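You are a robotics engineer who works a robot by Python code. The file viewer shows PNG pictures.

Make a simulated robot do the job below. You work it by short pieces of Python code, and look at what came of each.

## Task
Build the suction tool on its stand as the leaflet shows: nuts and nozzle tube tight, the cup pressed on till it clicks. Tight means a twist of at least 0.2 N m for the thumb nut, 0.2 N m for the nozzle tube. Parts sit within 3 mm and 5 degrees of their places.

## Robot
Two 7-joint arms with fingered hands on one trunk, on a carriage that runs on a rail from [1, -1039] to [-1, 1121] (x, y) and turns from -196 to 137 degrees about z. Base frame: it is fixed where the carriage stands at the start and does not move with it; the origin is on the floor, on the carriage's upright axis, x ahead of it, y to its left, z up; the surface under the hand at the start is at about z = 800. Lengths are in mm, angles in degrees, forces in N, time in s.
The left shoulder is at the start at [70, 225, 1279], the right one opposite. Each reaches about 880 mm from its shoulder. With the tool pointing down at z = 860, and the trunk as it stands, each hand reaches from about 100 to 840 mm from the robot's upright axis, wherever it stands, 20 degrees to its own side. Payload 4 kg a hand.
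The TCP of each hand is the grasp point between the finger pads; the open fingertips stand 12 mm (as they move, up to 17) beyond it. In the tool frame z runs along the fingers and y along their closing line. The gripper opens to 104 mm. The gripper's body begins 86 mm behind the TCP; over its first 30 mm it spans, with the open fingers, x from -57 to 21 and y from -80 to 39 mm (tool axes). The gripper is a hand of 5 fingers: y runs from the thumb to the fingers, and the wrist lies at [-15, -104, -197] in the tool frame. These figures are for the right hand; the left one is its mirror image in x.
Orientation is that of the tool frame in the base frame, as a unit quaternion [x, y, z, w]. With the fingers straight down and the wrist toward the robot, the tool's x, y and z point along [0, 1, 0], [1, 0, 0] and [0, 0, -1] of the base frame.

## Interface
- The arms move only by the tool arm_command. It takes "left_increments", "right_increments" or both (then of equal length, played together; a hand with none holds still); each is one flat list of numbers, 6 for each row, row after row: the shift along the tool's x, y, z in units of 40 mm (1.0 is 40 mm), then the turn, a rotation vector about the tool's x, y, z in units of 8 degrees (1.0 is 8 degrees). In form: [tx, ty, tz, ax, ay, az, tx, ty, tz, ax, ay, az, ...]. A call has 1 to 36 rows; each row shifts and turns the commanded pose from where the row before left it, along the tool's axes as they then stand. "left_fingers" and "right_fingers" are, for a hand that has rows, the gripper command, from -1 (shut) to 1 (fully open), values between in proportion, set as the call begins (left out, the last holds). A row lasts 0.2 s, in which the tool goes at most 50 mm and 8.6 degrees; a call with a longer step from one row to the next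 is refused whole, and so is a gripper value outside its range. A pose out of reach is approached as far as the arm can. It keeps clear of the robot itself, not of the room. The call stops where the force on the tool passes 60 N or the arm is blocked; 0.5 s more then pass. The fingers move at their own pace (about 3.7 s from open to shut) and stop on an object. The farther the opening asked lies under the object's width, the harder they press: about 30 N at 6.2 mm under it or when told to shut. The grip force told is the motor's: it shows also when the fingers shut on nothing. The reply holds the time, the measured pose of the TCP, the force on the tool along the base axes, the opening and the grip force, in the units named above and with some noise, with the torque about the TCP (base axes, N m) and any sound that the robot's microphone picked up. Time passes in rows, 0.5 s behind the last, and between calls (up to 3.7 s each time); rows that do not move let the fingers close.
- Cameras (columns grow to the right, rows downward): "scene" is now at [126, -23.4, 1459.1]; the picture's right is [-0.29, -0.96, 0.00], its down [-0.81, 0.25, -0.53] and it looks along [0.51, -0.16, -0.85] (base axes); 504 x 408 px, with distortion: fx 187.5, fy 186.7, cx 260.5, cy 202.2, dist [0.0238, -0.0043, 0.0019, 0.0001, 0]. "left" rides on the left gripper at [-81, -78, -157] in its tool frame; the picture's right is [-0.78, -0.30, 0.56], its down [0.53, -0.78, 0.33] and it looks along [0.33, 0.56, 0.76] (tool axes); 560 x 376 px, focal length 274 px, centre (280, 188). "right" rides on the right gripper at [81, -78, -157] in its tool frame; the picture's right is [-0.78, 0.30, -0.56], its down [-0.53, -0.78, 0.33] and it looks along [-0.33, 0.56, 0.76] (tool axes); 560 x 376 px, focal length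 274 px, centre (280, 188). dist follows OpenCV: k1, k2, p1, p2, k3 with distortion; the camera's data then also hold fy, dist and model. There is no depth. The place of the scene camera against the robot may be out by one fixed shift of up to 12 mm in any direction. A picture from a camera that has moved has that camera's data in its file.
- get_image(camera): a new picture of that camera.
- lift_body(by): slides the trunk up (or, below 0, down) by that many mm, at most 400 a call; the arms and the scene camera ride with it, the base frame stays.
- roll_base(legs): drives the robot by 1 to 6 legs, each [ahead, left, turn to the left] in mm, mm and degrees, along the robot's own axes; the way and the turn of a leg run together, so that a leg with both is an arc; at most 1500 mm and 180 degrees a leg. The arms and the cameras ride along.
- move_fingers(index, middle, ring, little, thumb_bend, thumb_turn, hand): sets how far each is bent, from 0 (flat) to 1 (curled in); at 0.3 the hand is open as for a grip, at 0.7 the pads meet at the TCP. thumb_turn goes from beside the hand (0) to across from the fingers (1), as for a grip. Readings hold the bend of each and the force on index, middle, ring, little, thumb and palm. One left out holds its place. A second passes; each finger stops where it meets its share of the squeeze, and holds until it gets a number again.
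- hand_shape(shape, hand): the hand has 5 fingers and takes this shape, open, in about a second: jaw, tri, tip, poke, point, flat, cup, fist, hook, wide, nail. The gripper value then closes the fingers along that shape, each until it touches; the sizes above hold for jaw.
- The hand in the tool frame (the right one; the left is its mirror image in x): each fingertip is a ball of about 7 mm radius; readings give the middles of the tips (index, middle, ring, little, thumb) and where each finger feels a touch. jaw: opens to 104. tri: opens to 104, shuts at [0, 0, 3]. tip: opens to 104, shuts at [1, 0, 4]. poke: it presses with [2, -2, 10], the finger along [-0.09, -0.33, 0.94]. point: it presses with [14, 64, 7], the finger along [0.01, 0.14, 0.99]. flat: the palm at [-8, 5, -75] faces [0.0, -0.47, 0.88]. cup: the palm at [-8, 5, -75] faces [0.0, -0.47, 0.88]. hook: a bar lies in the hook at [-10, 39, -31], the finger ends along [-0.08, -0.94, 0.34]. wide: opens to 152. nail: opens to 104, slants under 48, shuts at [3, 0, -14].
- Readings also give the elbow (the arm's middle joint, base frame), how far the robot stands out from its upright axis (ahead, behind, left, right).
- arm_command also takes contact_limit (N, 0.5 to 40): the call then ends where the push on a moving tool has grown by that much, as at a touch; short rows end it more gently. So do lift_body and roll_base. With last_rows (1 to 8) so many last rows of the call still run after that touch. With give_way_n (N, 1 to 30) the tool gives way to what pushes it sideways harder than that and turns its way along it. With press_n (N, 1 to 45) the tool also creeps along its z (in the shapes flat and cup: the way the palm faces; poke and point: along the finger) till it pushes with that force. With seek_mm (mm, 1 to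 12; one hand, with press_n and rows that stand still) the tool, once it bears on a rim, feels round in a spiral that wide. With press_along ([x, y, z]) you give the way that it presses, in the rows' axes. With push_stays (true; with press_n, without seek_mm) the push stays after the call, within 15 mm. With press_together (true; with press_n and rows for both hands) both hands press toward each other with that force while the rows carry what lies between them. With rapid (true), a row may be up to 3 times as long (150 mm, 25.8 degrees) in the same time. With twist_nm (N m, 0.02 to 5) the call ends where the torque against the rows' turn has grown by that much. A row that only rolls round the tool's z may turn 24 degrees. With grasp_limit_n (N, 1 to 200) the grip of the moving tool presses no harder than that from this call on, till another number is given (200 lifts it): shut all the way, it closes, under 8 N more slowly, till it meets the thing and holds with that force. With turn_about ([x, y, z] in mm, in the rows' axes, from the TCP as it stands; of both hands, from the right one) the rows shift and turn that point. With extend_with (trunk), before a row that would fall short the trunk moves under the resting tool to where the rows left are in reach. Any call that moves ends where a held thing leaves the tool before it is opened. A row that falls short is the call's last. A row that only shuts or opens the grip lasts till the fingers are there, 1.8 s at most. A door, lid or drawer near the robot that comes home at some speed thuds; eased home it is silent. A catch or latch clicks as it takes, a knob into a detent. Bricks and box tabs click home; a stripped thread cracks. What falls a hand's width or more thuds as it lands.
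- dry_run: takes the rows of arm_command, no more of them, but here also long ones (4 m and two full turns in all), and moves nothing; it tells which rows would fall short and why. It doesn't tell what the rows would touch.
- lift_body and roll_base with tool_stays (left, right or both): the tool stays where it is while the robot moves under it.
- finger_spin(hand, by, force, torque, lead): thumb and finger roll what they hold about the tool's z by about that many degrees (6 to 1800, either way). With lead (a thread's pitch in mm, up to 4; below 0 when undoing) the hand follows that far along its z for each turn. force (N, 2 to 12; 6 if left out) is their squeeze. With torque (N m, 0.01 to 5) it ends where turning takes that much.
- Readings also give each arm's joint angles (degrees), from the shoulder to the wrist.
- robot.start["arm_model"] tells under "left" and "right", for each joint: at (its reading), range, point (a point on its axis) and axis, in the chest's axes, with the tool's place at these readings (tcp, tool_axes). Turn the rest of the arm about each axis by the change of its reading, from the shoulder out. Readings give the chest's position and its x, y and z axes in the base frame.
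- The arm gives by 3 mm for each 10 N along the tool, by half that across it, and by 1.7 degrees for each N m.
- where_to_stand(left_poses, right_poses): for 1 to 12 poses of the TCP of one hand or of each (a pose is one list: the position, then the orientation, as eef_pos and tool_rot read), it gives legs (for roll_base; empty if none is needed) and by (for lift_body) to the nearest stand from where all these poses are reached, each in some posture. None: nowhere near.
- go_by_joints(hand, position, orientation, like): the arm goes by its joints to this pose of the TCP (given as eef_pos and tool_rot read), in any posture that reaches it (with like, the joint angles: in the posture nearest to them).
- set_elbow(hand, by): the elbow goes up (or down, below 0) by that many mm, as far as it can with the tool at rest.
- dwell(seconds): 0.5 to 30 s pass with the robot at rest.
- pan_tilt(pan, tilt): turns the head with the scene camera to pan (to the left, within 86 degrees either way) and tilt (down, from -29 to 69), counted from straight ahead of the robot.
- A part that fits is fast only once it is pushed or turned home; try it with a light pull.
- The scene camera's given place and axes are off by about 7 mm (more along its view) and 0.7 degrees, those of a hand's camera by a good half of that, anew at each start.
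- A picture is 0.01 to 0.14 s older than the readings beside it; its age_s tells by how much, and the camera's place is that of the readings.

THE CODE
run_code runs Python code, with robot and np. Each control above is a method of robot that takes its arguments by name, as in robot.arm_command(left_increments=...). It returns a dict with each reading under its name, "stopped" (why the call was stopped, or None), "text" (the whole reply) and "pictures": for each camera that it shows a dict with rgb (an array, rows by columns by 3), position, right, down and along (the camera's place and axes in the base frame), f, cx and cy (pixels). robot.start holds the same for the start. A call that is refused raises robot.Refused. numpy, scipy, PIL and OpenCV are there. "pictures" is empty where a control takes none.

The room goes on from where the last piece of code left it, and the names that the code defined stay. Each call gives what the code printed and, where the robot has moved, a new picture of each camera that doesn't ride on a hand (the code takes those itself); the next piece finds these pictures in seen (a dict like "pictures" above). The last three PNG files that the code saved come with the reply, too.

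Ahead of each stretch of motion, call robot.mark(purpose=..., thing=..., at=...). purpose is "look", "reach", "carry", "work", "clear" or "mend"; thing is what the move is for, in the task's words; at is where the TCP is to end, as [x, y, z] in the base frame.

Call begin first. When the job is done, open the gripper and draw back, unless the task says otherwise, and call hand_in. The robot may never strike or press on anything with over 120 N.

Request:
begin()

```text
The code runs in /workdir/runs/start0.
time_s: 0.0
left_eef_pos: [625.1, -3.1, 1142.0]
left_tool_rot: [0.707, 0.707, 0.0, 0.0]
left_ft_force: [0.5, -1.1, 0.4]
left_wrist_torque: [-0.01, 0.0, 0.0]
left_opening: 103.6
left_grip_force: 0.0
left_shape: jaw
left_bend: [0.3, 0.3, 0.3, 0.3, 0.3, 0.97]
left_finger forces: [0.1, 0.1, 0.1, 0.1, 0.0, 0.1]
left_fingertips: [[-6.1, 58.7, 2.7], [11.3, 58.9, 4.2], [28.1, 60.1, -0.4], [43.5, 57.1, -19.5], [-0.3, -59.5, 2.2]]
left_joint angles: [59.0, -4.4, -33.2, 88.1, 8.8, -108.9, 35.4]
left_elbow: [366.9, 188.4, 1121.5]
right_eef_pos: [416.1, -431.2, 1111.3]
right_tool_rot: [0.707, 0.707, 0.0, 0.0]
right_ft_force: [0.2, 0.2, -0.5]
right_wrist_torque: [0.01, 0.01, -0.01]
right_opening: 103.8
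right_grip_force: 0.1
right_shape: jaw
right_bend: [0.3, 0.3, 0.3, 0.3, 0.3, 0.97]
right_finger forces: [0.1, 0.0, 0.1, 0.0, 0.0, 0.0]
right_fingertips: [[6.6, 57.7, 3.1], [-10.2, 59.5, 3.6], [-28.0, 59.2, -0.4], [-43.9, 57.1, -18.7], [-0.5, -58.3, 3.0]]
right_joint angles: [-4.4, 146.6, -33.6, 127.5, 45.9, 1.8, 88.2]
right_elbow: [109.2, -422.0, 1554.0]
trunk travel left (down, up): [-774.0, 166.0]
robot x, y, heading: [-0.5, 1.9, 0.0]
stands out: [701.0, 228.0, 1341.0, 1259.0]
chest position: [0.9, -0.1, 1280.8]
chest axes: [[1.0, 0.0, 0.0], [0.0, 1.0, 0.0], [0.0, 0.0, 1.0]]
head pan, tilt: [-17.2, 58.0]
at 0 s; pictures: scene
```

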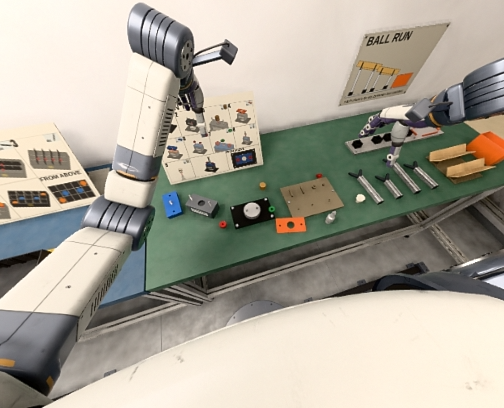

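```python
from PIL import Image
import cv2, json
print(robot.start.keys())
print({k:v for k,v in robot.start.items() if k not in('pictures','text')})
def save(p,name,scale=2,crop=None):
    im=Image.fromarray(p['rgb'].astype(np.uint8))
    if crop: im=im.crop(crop)
    im=im.resize((int(im.width*scale),int(im.height*scale)),Image.LANCZOS)
    im.save(name)
P={}
for c in ['scene','left','right']:
    r=robot.get_image(camera=c)
    P[c]=r['pictures'][c]
    print({k:v for k,v in P[c].items() if k!='rgb'})
    save(P[c],c+'.png',2.5)
```

```text
dict_keys(['stopped', 'text', 'time_s', 'left_eef_pos', 'left_tool_rot', 'left_ft_force', 'left_wrist_torque', 'left_opening', 'left_grip_force', 'left_shape', 'left_bend', 'left_finger forces', 'left_fingertips', 'left_joint angles', 'left_elbow', 'right_eef_pos', 'right_tool_rot', 'right_ft_force', 'right_wrist_torque', 'right_opening', 'right_grip_force', 'right_shape', 'right_bend', 'right_finger forces', 'right_fingertips', 'right_joint angles', 'right_elbow', 'trunk travel left (down, up)', 'robot x, y, heading', 'stands out', 'chest position', 'chest axes', 'head pan, tilt', 'pictures', 'arm_model'])
{'stopped': None, 'time_s': 0.0, 'left_eef_pos': [625.1, -3.1, 1142.0], 'left_tool_rot': [0.707, 0.707, 0.0, 0.0], 'left_ft_force': [0.5, -1.1, 0.4], 'left_wrist_torque': [-0.01, 0.0, 0.0], 'left_opening': 103.6, 'left_grip_force': 0.0, 'left_shape': 'jaw', 'left_bend': [0.3, 0.3, 0.3, 0.3, 0.3, 0.97], 'left_finger forces': [0.1, 0.1, 0.1, 0.1, 0.0, 0.1], 'left_fingertips': [[-6.1, 58.7, 2.7], [11.3, 58.9, 4.2], [28.1, 60.1, -0.4], [43.5, 57.1, -19.5], [-0.3, -59.5, 2.2]], 'left_joint angles': [59.0, -4.4, -33.2, 88.1, 8.8, -108.9, 35.4], 'left_elbow': [366.9, 188.4, 1121.5], 'right_eef_pos': [416.1, -431.2, 1111.3], 'right_tool_rot':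 [0.707, 0.707, 0.0, 0.0], 'right_ft_force': [0.2, 0.2, -0.5], 'right_wrist_torque': [0.01, 0.01, -0.01], 'right_opening': 103.8, 'right_grip_force': 0.1, 'right_shape': 'jaw', 'right_bend': [0.3, 0.3, 0.3, 0.3, 0.3, 0.97], 'right_finger forces': [0.1, 0.0, 0.1, 0.0, 0.0, 0.0], 'right_fingertips': [[6.6, 57.7, 3.1], [-10.2, 59.5, 3.6], [-28.0, 59.2, -0.4], [-43.9, 57.1, -18.7], [-0.5, -58.3, 3.0]], 'right_joint angles': [-4.4, 146.6, -33.6, 127.5, 45.9, 1.8, 88.2], 'right_elbow': [109.2, -422.0, 1554.0], 'trunk travel left (down, up)': [-774.0, 166.0], 'robot x, y, heading': [-0.5, 1.9, 0.0], 'stands out': [701.0, 228.0, 1341.0, 1259.0], 'chest position': [0.9, -0.1, 1280.8], 'chest axes': [[1.0, 0.0, 0.0], [0.0, 1.0, 0.0], [0.0, 0.0, 1.0]], 'head pan, tilt': [-17.2, 58.0], 'arm_model': {'left': {'at': [59.05, -4.42, -33.18, 88.12, 8.85, -108.85, 35.38], 'range': [[-66.0, 170.0], [-23.0, 147.0], [-147.0, 147.0], [2.0, 144.0], [-164.0, 164.0], [-115.0, 115.0], [-172.0, 172.0]], 'point': [[70.0, 155.0, 0.0], [70.0, 225.0, 0.0], [157.2, 217.1, -52.3], [368.6, 187.9, -159.6], [428.6, 130.6, -96.3], [520.5, 11.4, 60.8], [553.6, 11.4, 16.9]], 'axis': [[0.0, -1.0, 0.0], [0.5143, 0.0, 0.8576], [-0.855, 0.077, 0.5128], [-0.3368, -0.8345, -0.4362], [-0.4221, 0.5479, -0.7222], [-0.4622, -0.8155, -0.3484], [-0.6016, -0.0003, 0.7988]], 'slides': [False, False, False, False, False, False, False], 'tcp': [624.9, -3.5, -136.5], 'tool_axes': [[-0.0004, 1.0, 0.0001], [1.0, 0.0004, -0.0003], [-0.0003, 0.0001, -1.0]]}, 'right': {'at': [-4.41, 146.63, -33.62, 127.55, 45.91, 1.79, 88.24], 'range': [[-66.0, 170.0], [-23.0, 147.0], [-147.0, 147.0], [2.0, 144.0], [-164.0, 164.0], [-115.0, 115.0], [-172.0, 172.0]], 'point': [[70.0, -155.0, 0.0], [70.0, -225.0, 0.0], [76.5, -281.1, 84.9], [107.9,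 -421.3, 275.7], [180.3, -438.9, 202.6], [311.0, -445.7, 28.8], [344.1, -445.7, -15.1]], 'axis': [[0.0, -1.0, 0.0], [-0.997, 0.0, 0.0769], [0.0642, -0.5501, 0.8326], [0.5873, 0.6954, 0.4142], [0.6006, -0.0313, -0.799], [0.7984, -0.0317, 0.6014], [0.6017, -0.0002, -0.7988]], 'slides': [False, False, False, False, False, False, False], 'tcp': [415.4, -430.7, -168.5], 'tool_axes': [[0.0008, 1.0, 0.0004], [1.0, -0.0008, -0.0002], [-0.0002, 0.0004, -1.0]]}}}
{'position': array([ 126. ,  -23.4, 1459.1]), 'right': array([-0.2949, -0.9555,  0.    ]), 'down': array([-0.8107,  0.2502, -0.5294]), 'along': array([ 0.5058, -0.1561, -0.8484]), 'f': 187.5, 'cx': 260.5, 'cy': 202.2, 'fy': 186.7, 'dist': array([ 0.0238, -0.0043,  0.0019,  0.0001,  0.    ]), 'model': 'radial', 'age_s': 0.076}
{'position': array([ 548.2,  -84.4, 1299.9]), 'right': array([-0.2945, -0.777 , -0.5564]), 'down': array([-0.7774,  0.5335, -0.3333]), 'along': array([ 0.5557,  0.3343, -0.7612]), 'f': 274.1, 'cx': 280.0, 'cy': 188.0, 'age_s': 0.076}
{'position': array([ 337.7, -349.1, 1269.8]), 'right': array([ 0.2955, -0.7765,  0.5565]), 'down': array([-0.7776, -0.534 , -0.332 ]), 'along': array([ 0.555 , -0.3347, -0.7616]), 'f': 274.1, 'cx': 280.0, 'cy': 188.0, 'age_s': 0.083}
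at 0 s; pictures: scene.png, left.png, right.png
```

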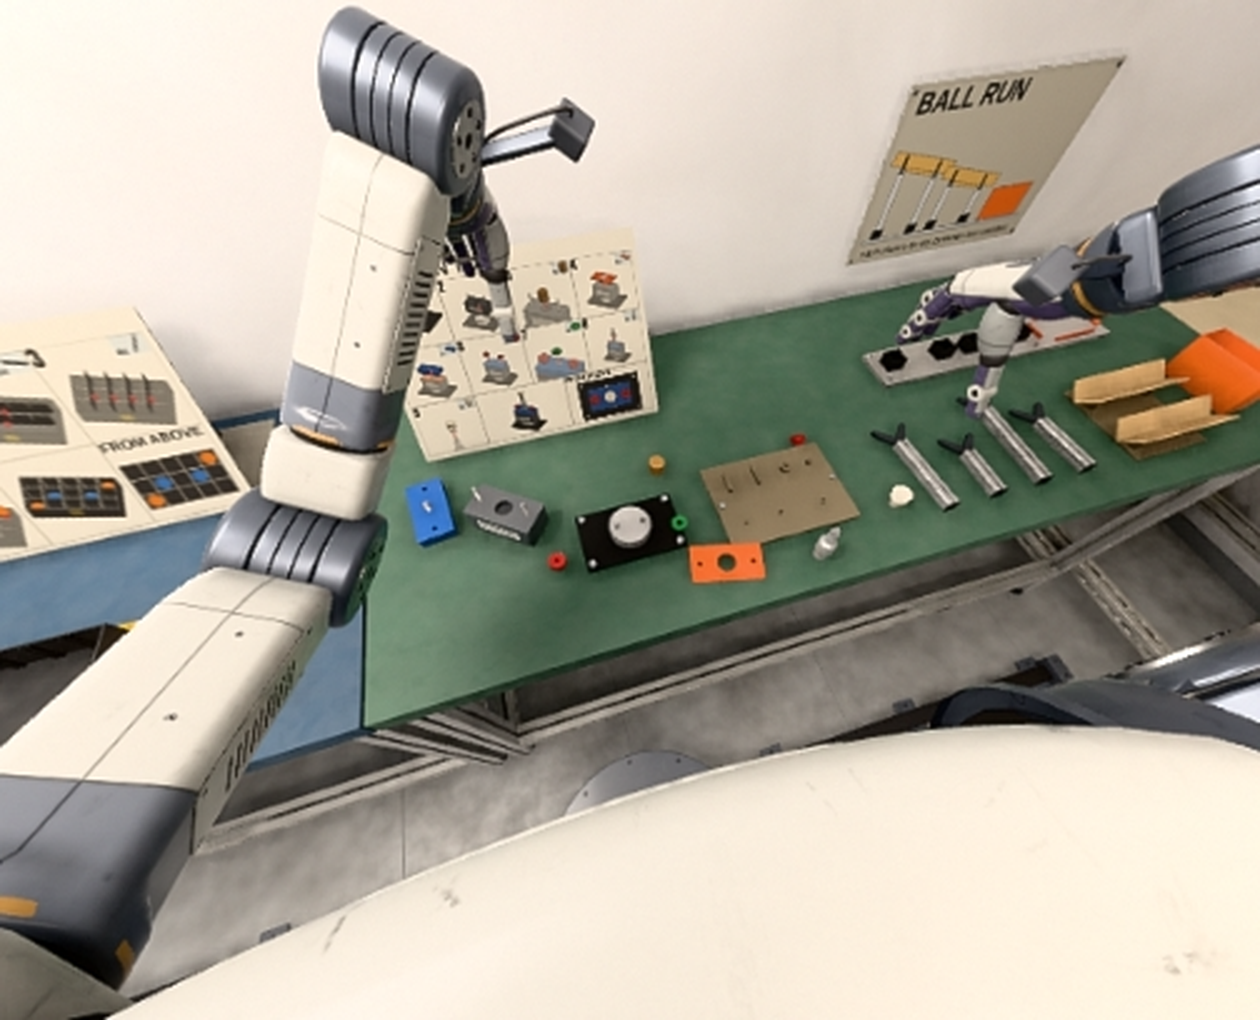

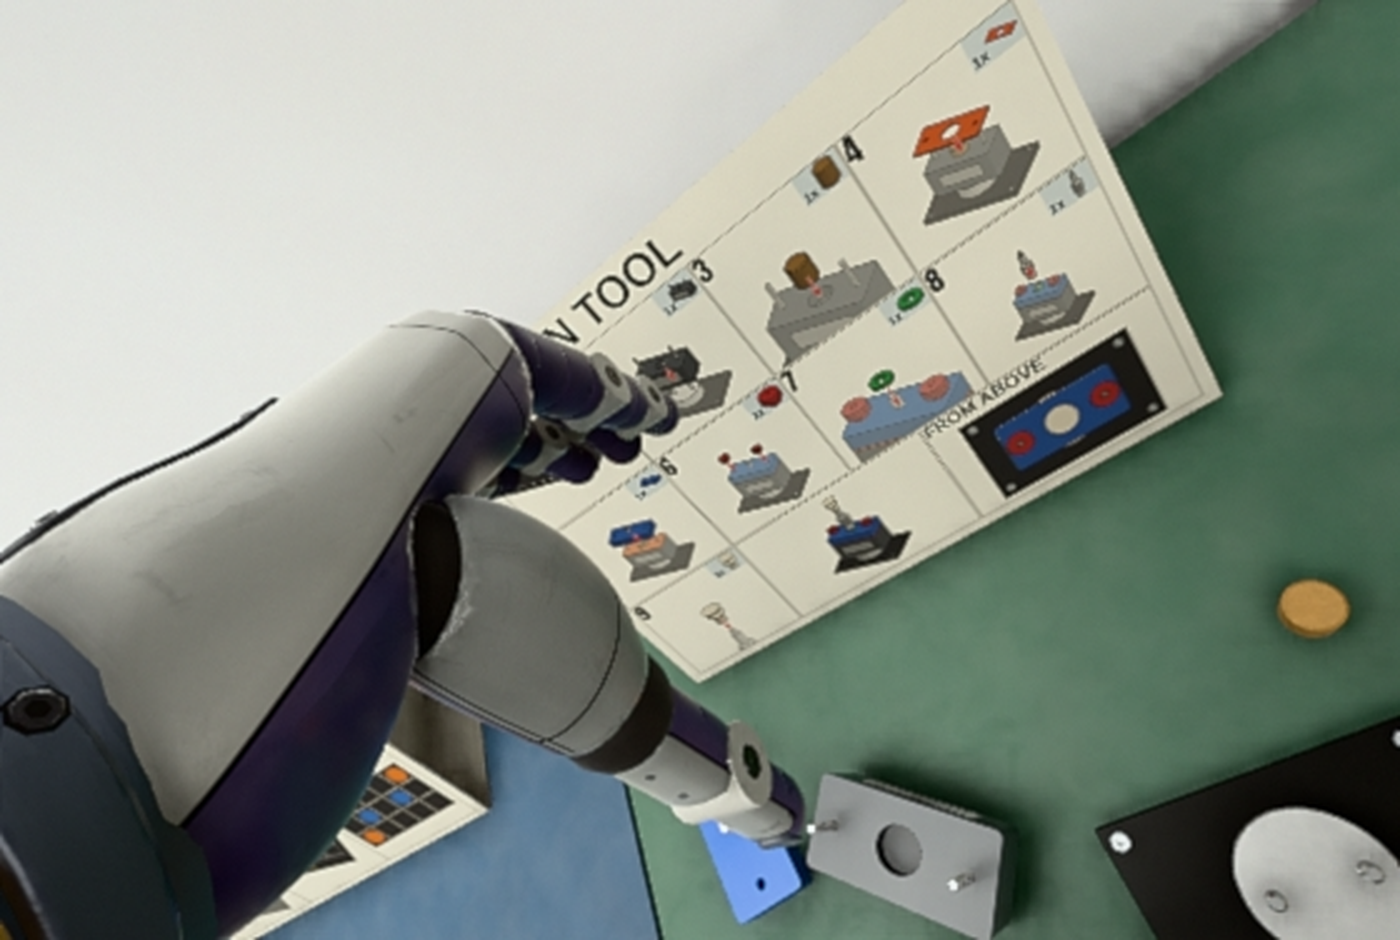

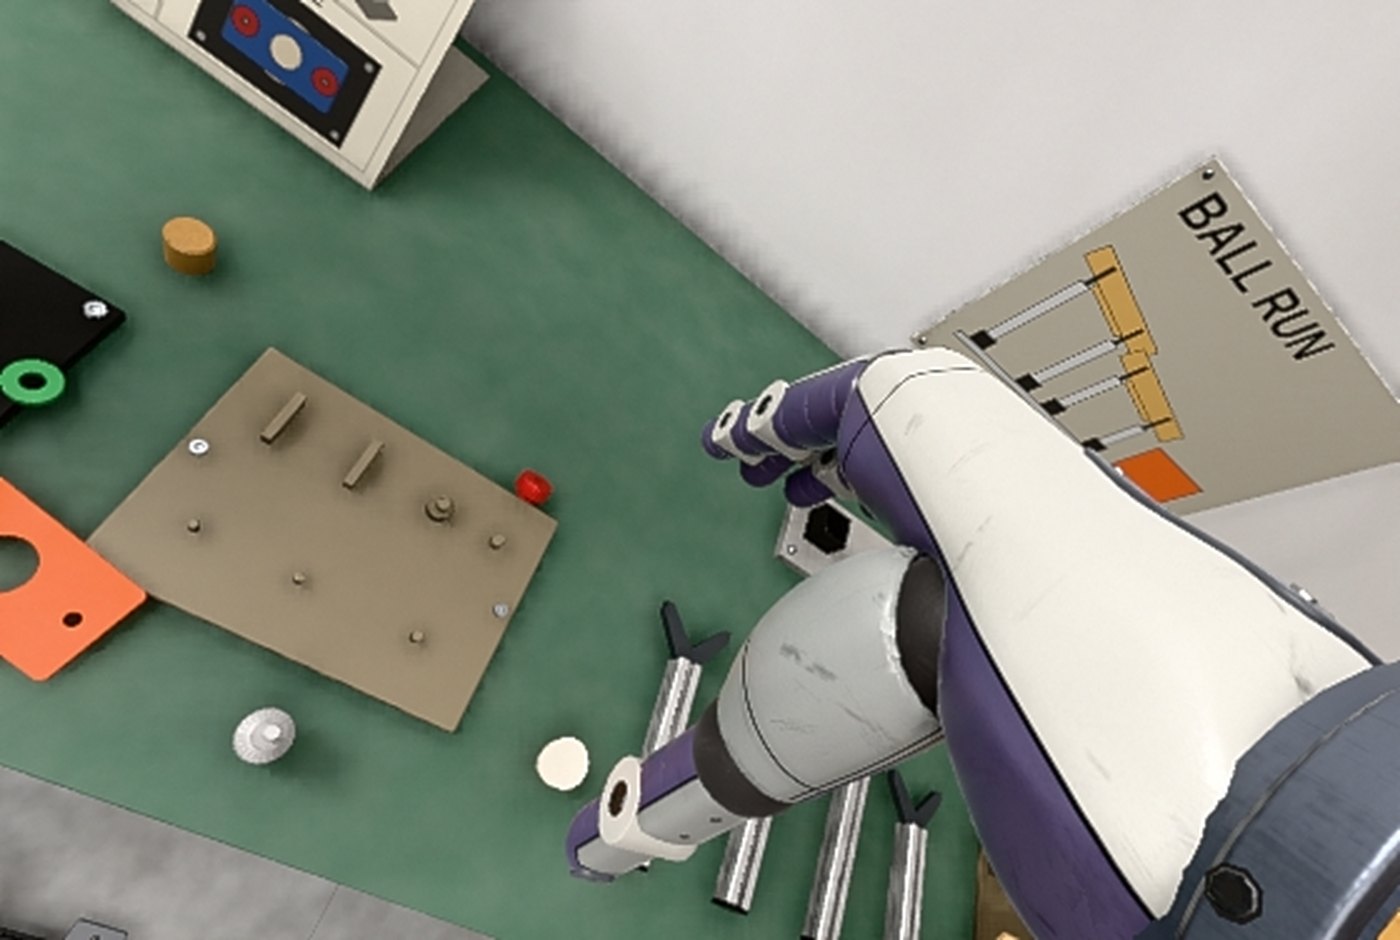

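```python
from scipy.spatial.transform import Rotation as Rot
def snap(c,n=4):
    ps=[robot.get_image(camera=c)['pictures'][c] for i in range(n)]
    p=dict(ps[-1]); p['rgb']=np.mean([q['rgb'].astype(float) for q in ps],0)
    for k in ['position','right','down','along']:
        p[k]=np.mean([q[k] for q in ps],0)
    return p
def proj(p,X):
    X=np.atleast_2d(np.array(X,float))-p['position']
    z=X@p['along']; x=X@p['right']/z; y=X@p['down']/z
    if 'dist' in p:
        k1,k2,p1,p2,k3=p['dist']; r2=x*x+y*y
        s=1+k1*r2+k2*r2*r2+k3*r2**3
        x,y=x*s+2*p1*x*y+p2*(r2+2*x*x), y*s+p1*(r2+2*y*y)+2*p2*x*y
    return np.stack([p['cx']+p['f']*x,p['cy']+p.get('fy',p['f'])*y],1)
def ray(p,u,v):
    if 'dist' in p:
        K=np.array([[p['f'],0,p['cx']],[0,p['fy'],p['cy']],[0,0,1]])
        x,y=cv2.undistortPoints(np.array([[[u,v]]],float),K,np.array(p['dist']))[0,0]
    else: x,y=(u-p['cx'])/p['f'],(v-p['cy'])/p['f']
    d=x*p['right']+y*p['down']+p['along']
    return d/np.linalg.norm(d)
def atz(p,u,v,z):
    d=ray(p,u,v); return p['position']+d*(z-p['position'][2])/d[2]
def tri(obs):
    A=np.zeros((3,3));b=np.zeros(3)
    for p,u,v in obs:
        d=ray(p,u,v);M=np.eye(3)-np.outer(d,d);A+=M;b+=M@p['position']
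    X=np.linalg.solve(A,b)
    return X,[np.round(proj(p,X)[0]-[u,v],1) for p,u,v in obs]
np.set_printoptions(precision=2,suppress=True,linewidth=160)
P0={c:snap(c,8) for c in ['scene','left','right']}
print(robot.get_image(camera='left')['text'])
p=P0['left']
# homography from the leaflet's corners
src=np.array([[1221,395],[700,682],[1013,2],[700,258]])/2.5
for q in [(1221,395),(700,682)]: print(atz(p,q[0]/2.5,q[1]/2.5,800))
print(atz(P0['right'],372/2.5,190/2.5,800))
print(atz(P0['scene'],657/2.5,412/2.5,800),atz(P0['scene'],428/2.5,461/2.5,800))
print(tri([(p,1221/2.5,395/2.5),(P0['right'],372/2.5,190/2.5),(P0['scene'],657/2.5,412/2.5)]))
save(p,'a.png',5,(230,0,500,280))
save(P0['scene'],'b.png',6,(150,85,380,250))
```

```text
taken
[ 729.77 -221.53  800.  ]
[730.5  204.41 800.  ]
[ 722.72 -214.75  800.  ]
[ 716.1  -216.91  800.  ] [723.08 202.05 800.  ]
(array([ 725.49, -218.16,  796.89]), [array([-0.3,  3.9]), array([2.2, 1.4]), array([-0.4, -1. ])])
at 0 s; pictures: a.png, b.png
```

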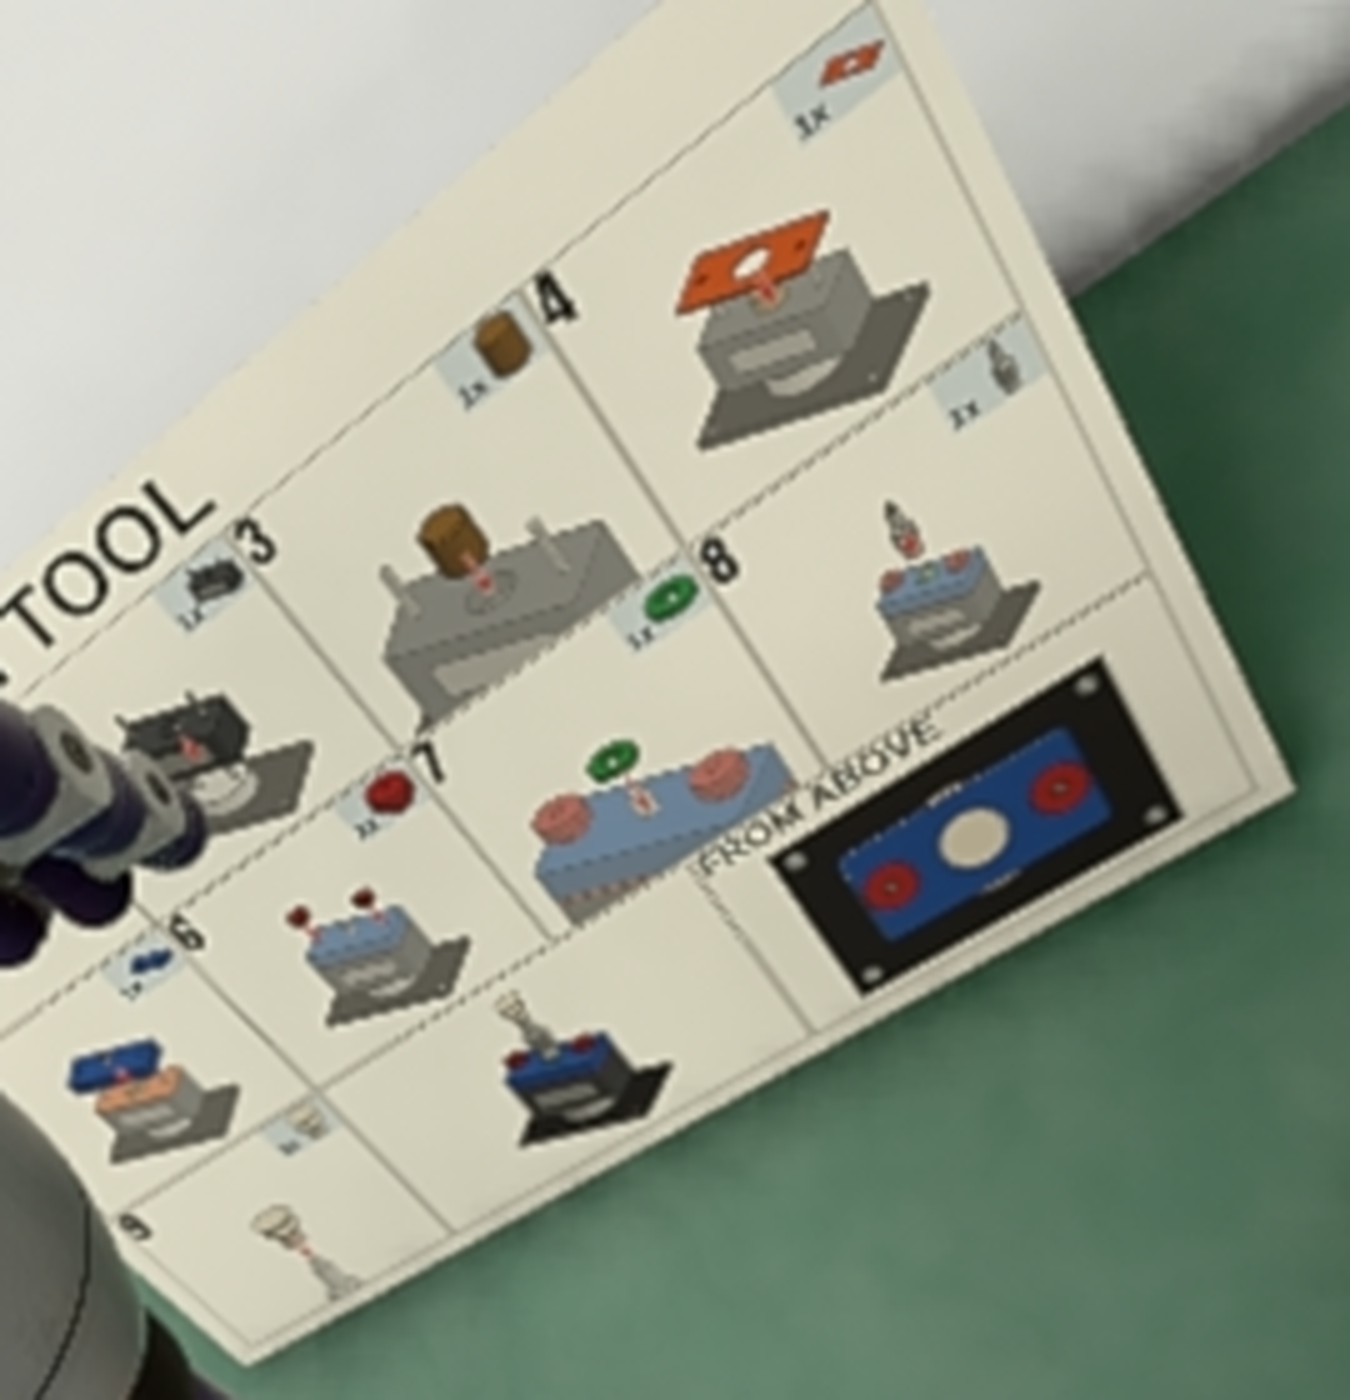

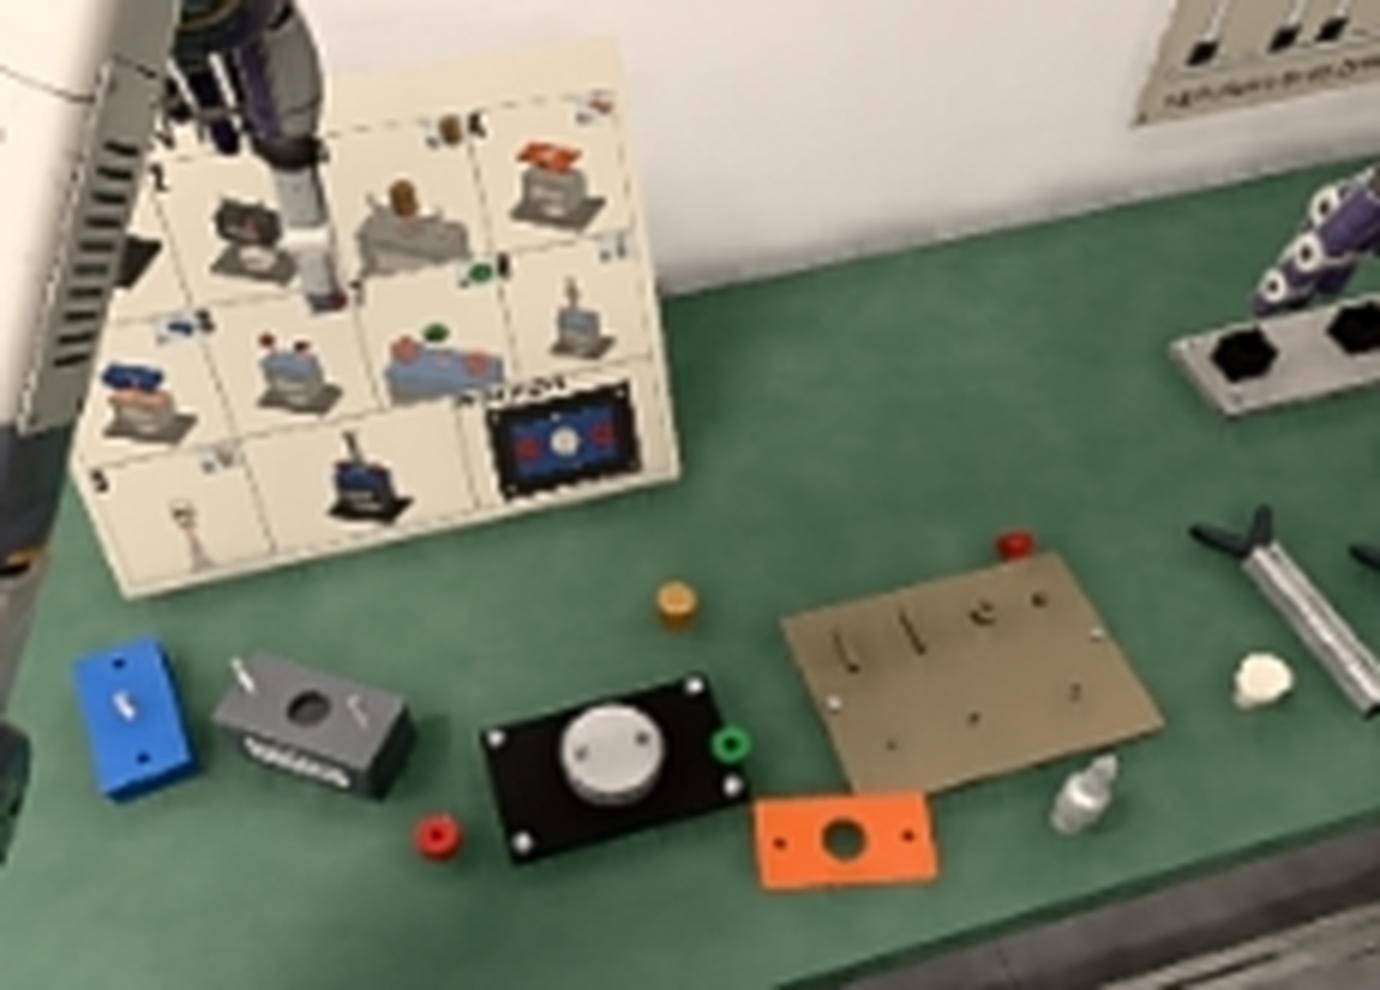

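```python
from PIL import ImageDraw
def ortho(p,z,x0,x1,y0,y1,s,name=None,grid=20,gam=1.0):
    # up = +x, left = +y
    xs=np.arange(x1,x0,-1/s); ys=np.arange(y1,y0,-1/s)
    Y,X=np.meshgrid(ys,xs)
    W=np.stack([X.ravel(),Y.ravel(),np.full(X.size,z)],1)
    uv=proj(p,W).reshape(X.shape+(2,)).astype(np.float32)-0.5
    im=cv2.remap(p['rgb'].astype(np.float32),uv[...,0],uv[...,1],cv2.INTER_CUBIC)
    im=255*(np.clip(im,0,255)/255)**gam
    im=Image.fromarray(im.astype(np.uint8))
    if grid:
        d=ImageDraw.Draw(im,'RGBA')
        for x in np.arange(np.ceil(x0/grid)*grid,x1,grid):
            d.line([(0,(x1-x)*s),(im.width,(x1-x)*s)],fill=(255,255,0,60)); d.text((2,(x1-x)*s),'%d'%x,fill=(255,255,0,255))
        for y in np.arange(np.ceil(y0/grid)*grid,y1,grid):
            d.line([((y1-y)*s,0),((y1-y)*s,im.height)],fill=(255,255,0,60)); d.text(((y1-y)*s+2,2),'%d'%y,fill=(255,255,0,255))
    if name: im.save(name)
    return im
ortho(P0['scene'],800,330,700,-450,260,2,'a.png',grid=50)
ortho(P0['right'],800,330,700,-480,-80,3,'b.png',grid=20)
ortho(P0['left'],800,450,750,-200,260,3,'c.png',grid=20)
```

```text
at 0 s; pictures: a.png, b.png, c.png
```

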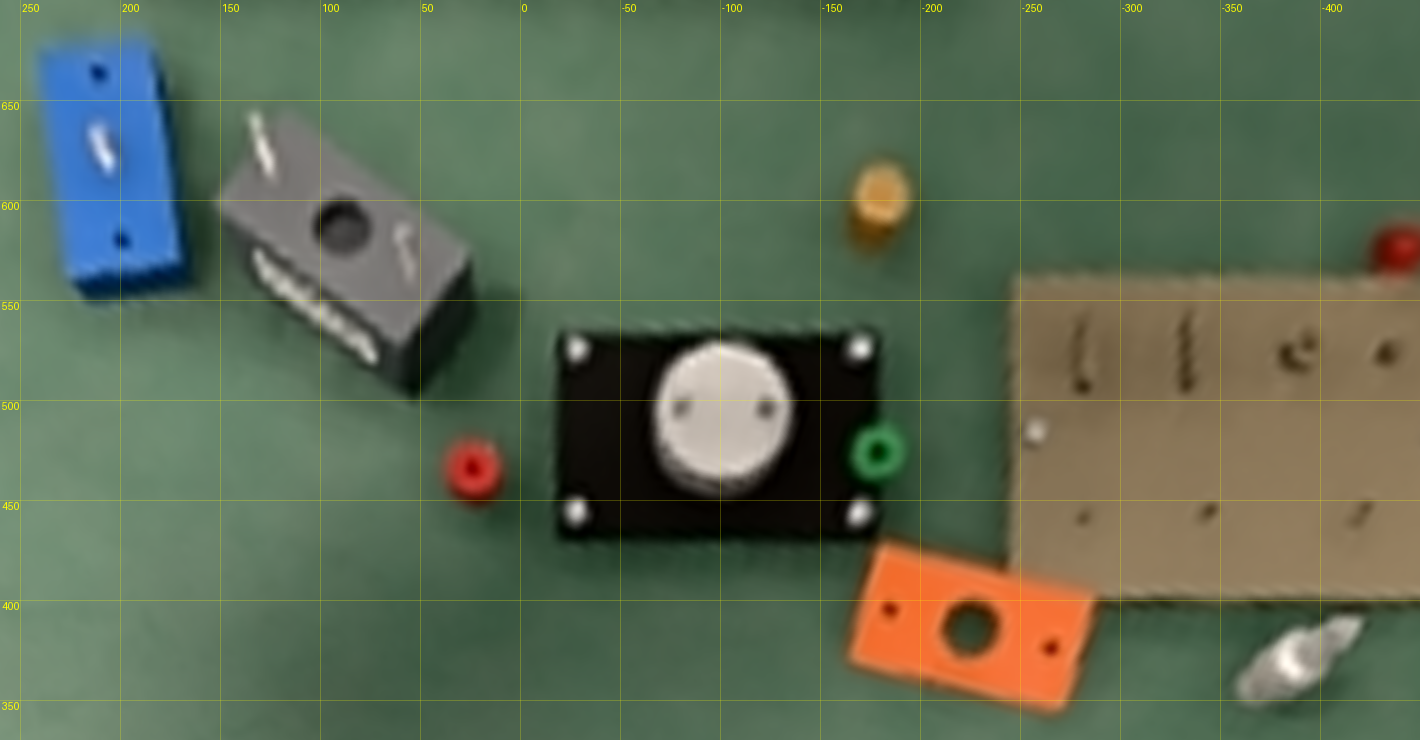

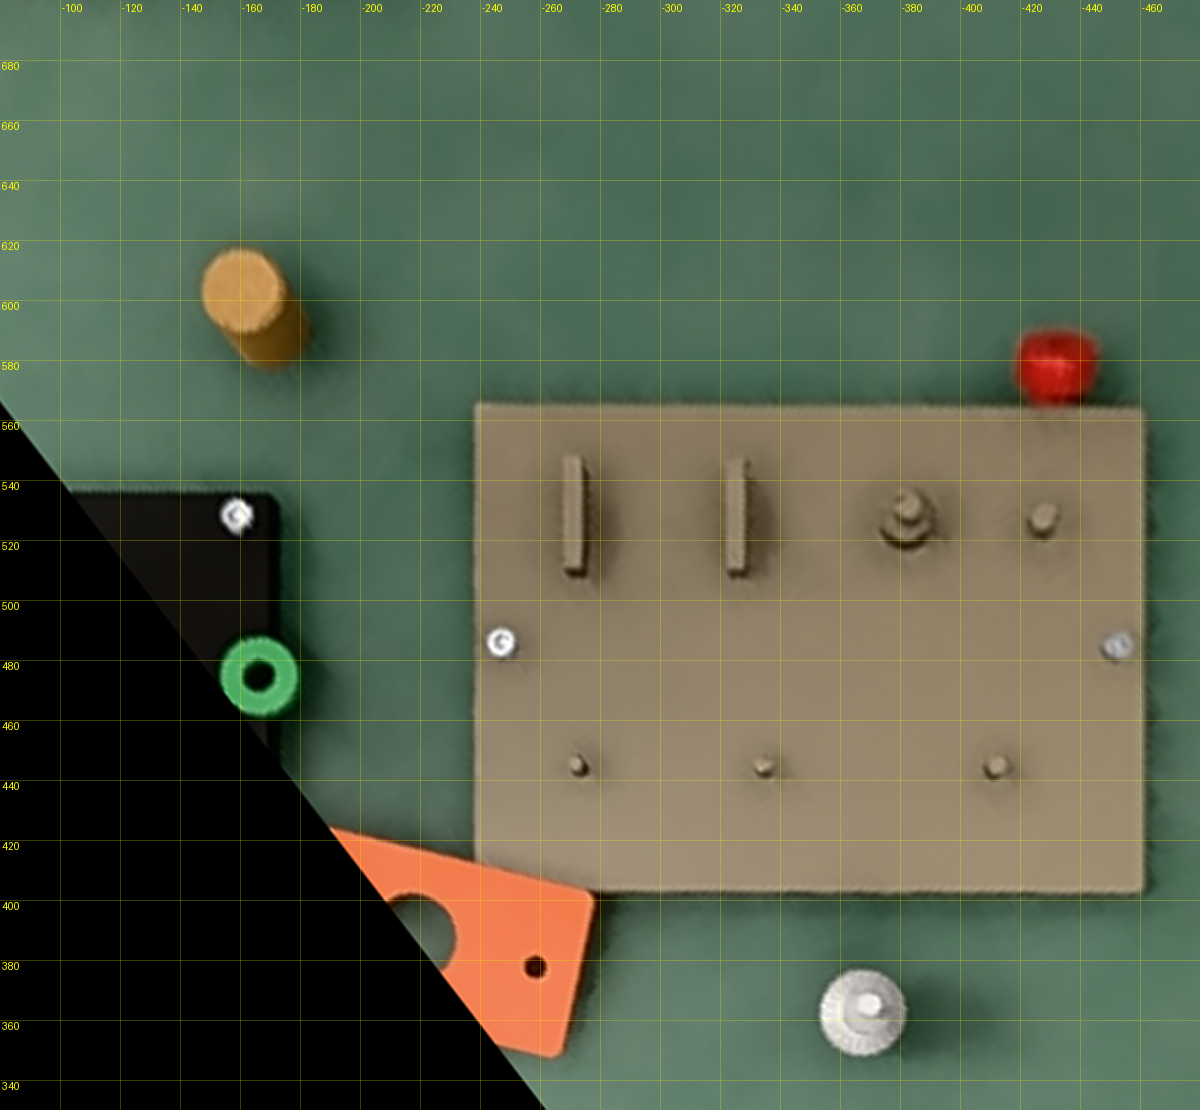

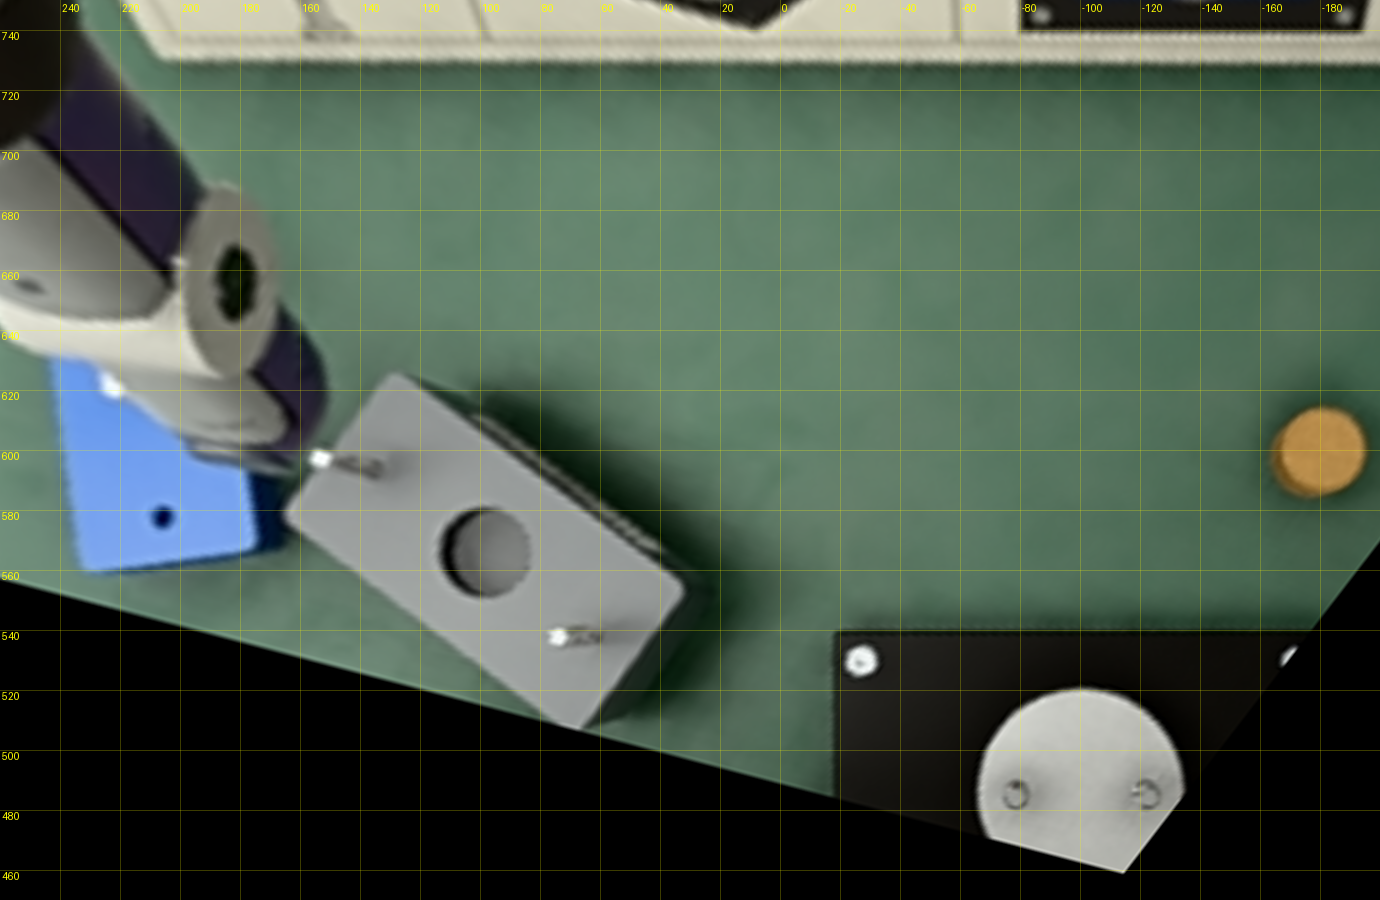

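```python
def zoom(p,X,half=20,scale=10,gam=1.0):
    u,v=proj(p,X)[0] if len(X)==3 else X
    u,v=int(u),int(v)
    a=255*(np.clip(p['rgb'],0,255)/255)**gam
    im=Image.fromarray(a.astype(np.uint8)).crop((u-half,v-half,u+half,v+half)).resize((2*half*scale,)*2,Image.BICUBIC)
    d=ImageDraw.Draw(im); d.text((2,2),f'{u-half},{v-half} x{scale}',fill=(255,255,0))
    return im
def sheet(ims,name,cols=3):
    w=max(i.width for i in ims);h=max(i.height for i in ims)
    S=Image.new('RGB',(w*min(cols,len(ims)),h*((len(ims)+cols-1)//cols)))
    for k,i in enumerate(ims): S.paste(i,(w*(k%cols),h*(k//cols)))
    S.save(name)
R_,S_=P0['right'],P0['scene']
sheet([zoom(R_,(213,195),gam=.7),zoom(R_,(225,305),gam=3),zoom(R_,(106,294),gam=2),zoom(S_,(319,176),gam=.7),zoom(S_,(360,198),gam=3),zoom(S_,(331,218),gam=1.5),zoom(S_,(223,224),gam=.7),zoom(S_,(272,209)),zoom(S_,(202,205))],'a.png')
# rectify the leaflet
p=P0['left']
src=np.float32([[230+1296/5,788/5],[230+247/5,1366/5],[230+872/5,2/5],[230+232/5,523/5]])
src=np.float32([[230+1257/5,787/5],[230+252/5,1347/5],[230+872/5,2/5],[230+232/5,523/5]])
dst=np.float32([[1380,900],[20,900],[1380,60],[700,60]])
H=cv2.getPerspectiveTransform(src-0.5,dst)
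Image.fromarray(np.clip(cv2.warpPerspective(p['rgb'].astype(np.float32),H,(1400,930),flags=cv2.INTER_CUBIC),0,255).astype(np.uint8)).save('b.png')
```

```text
at 0 s; pictures: a.png, b.png
```

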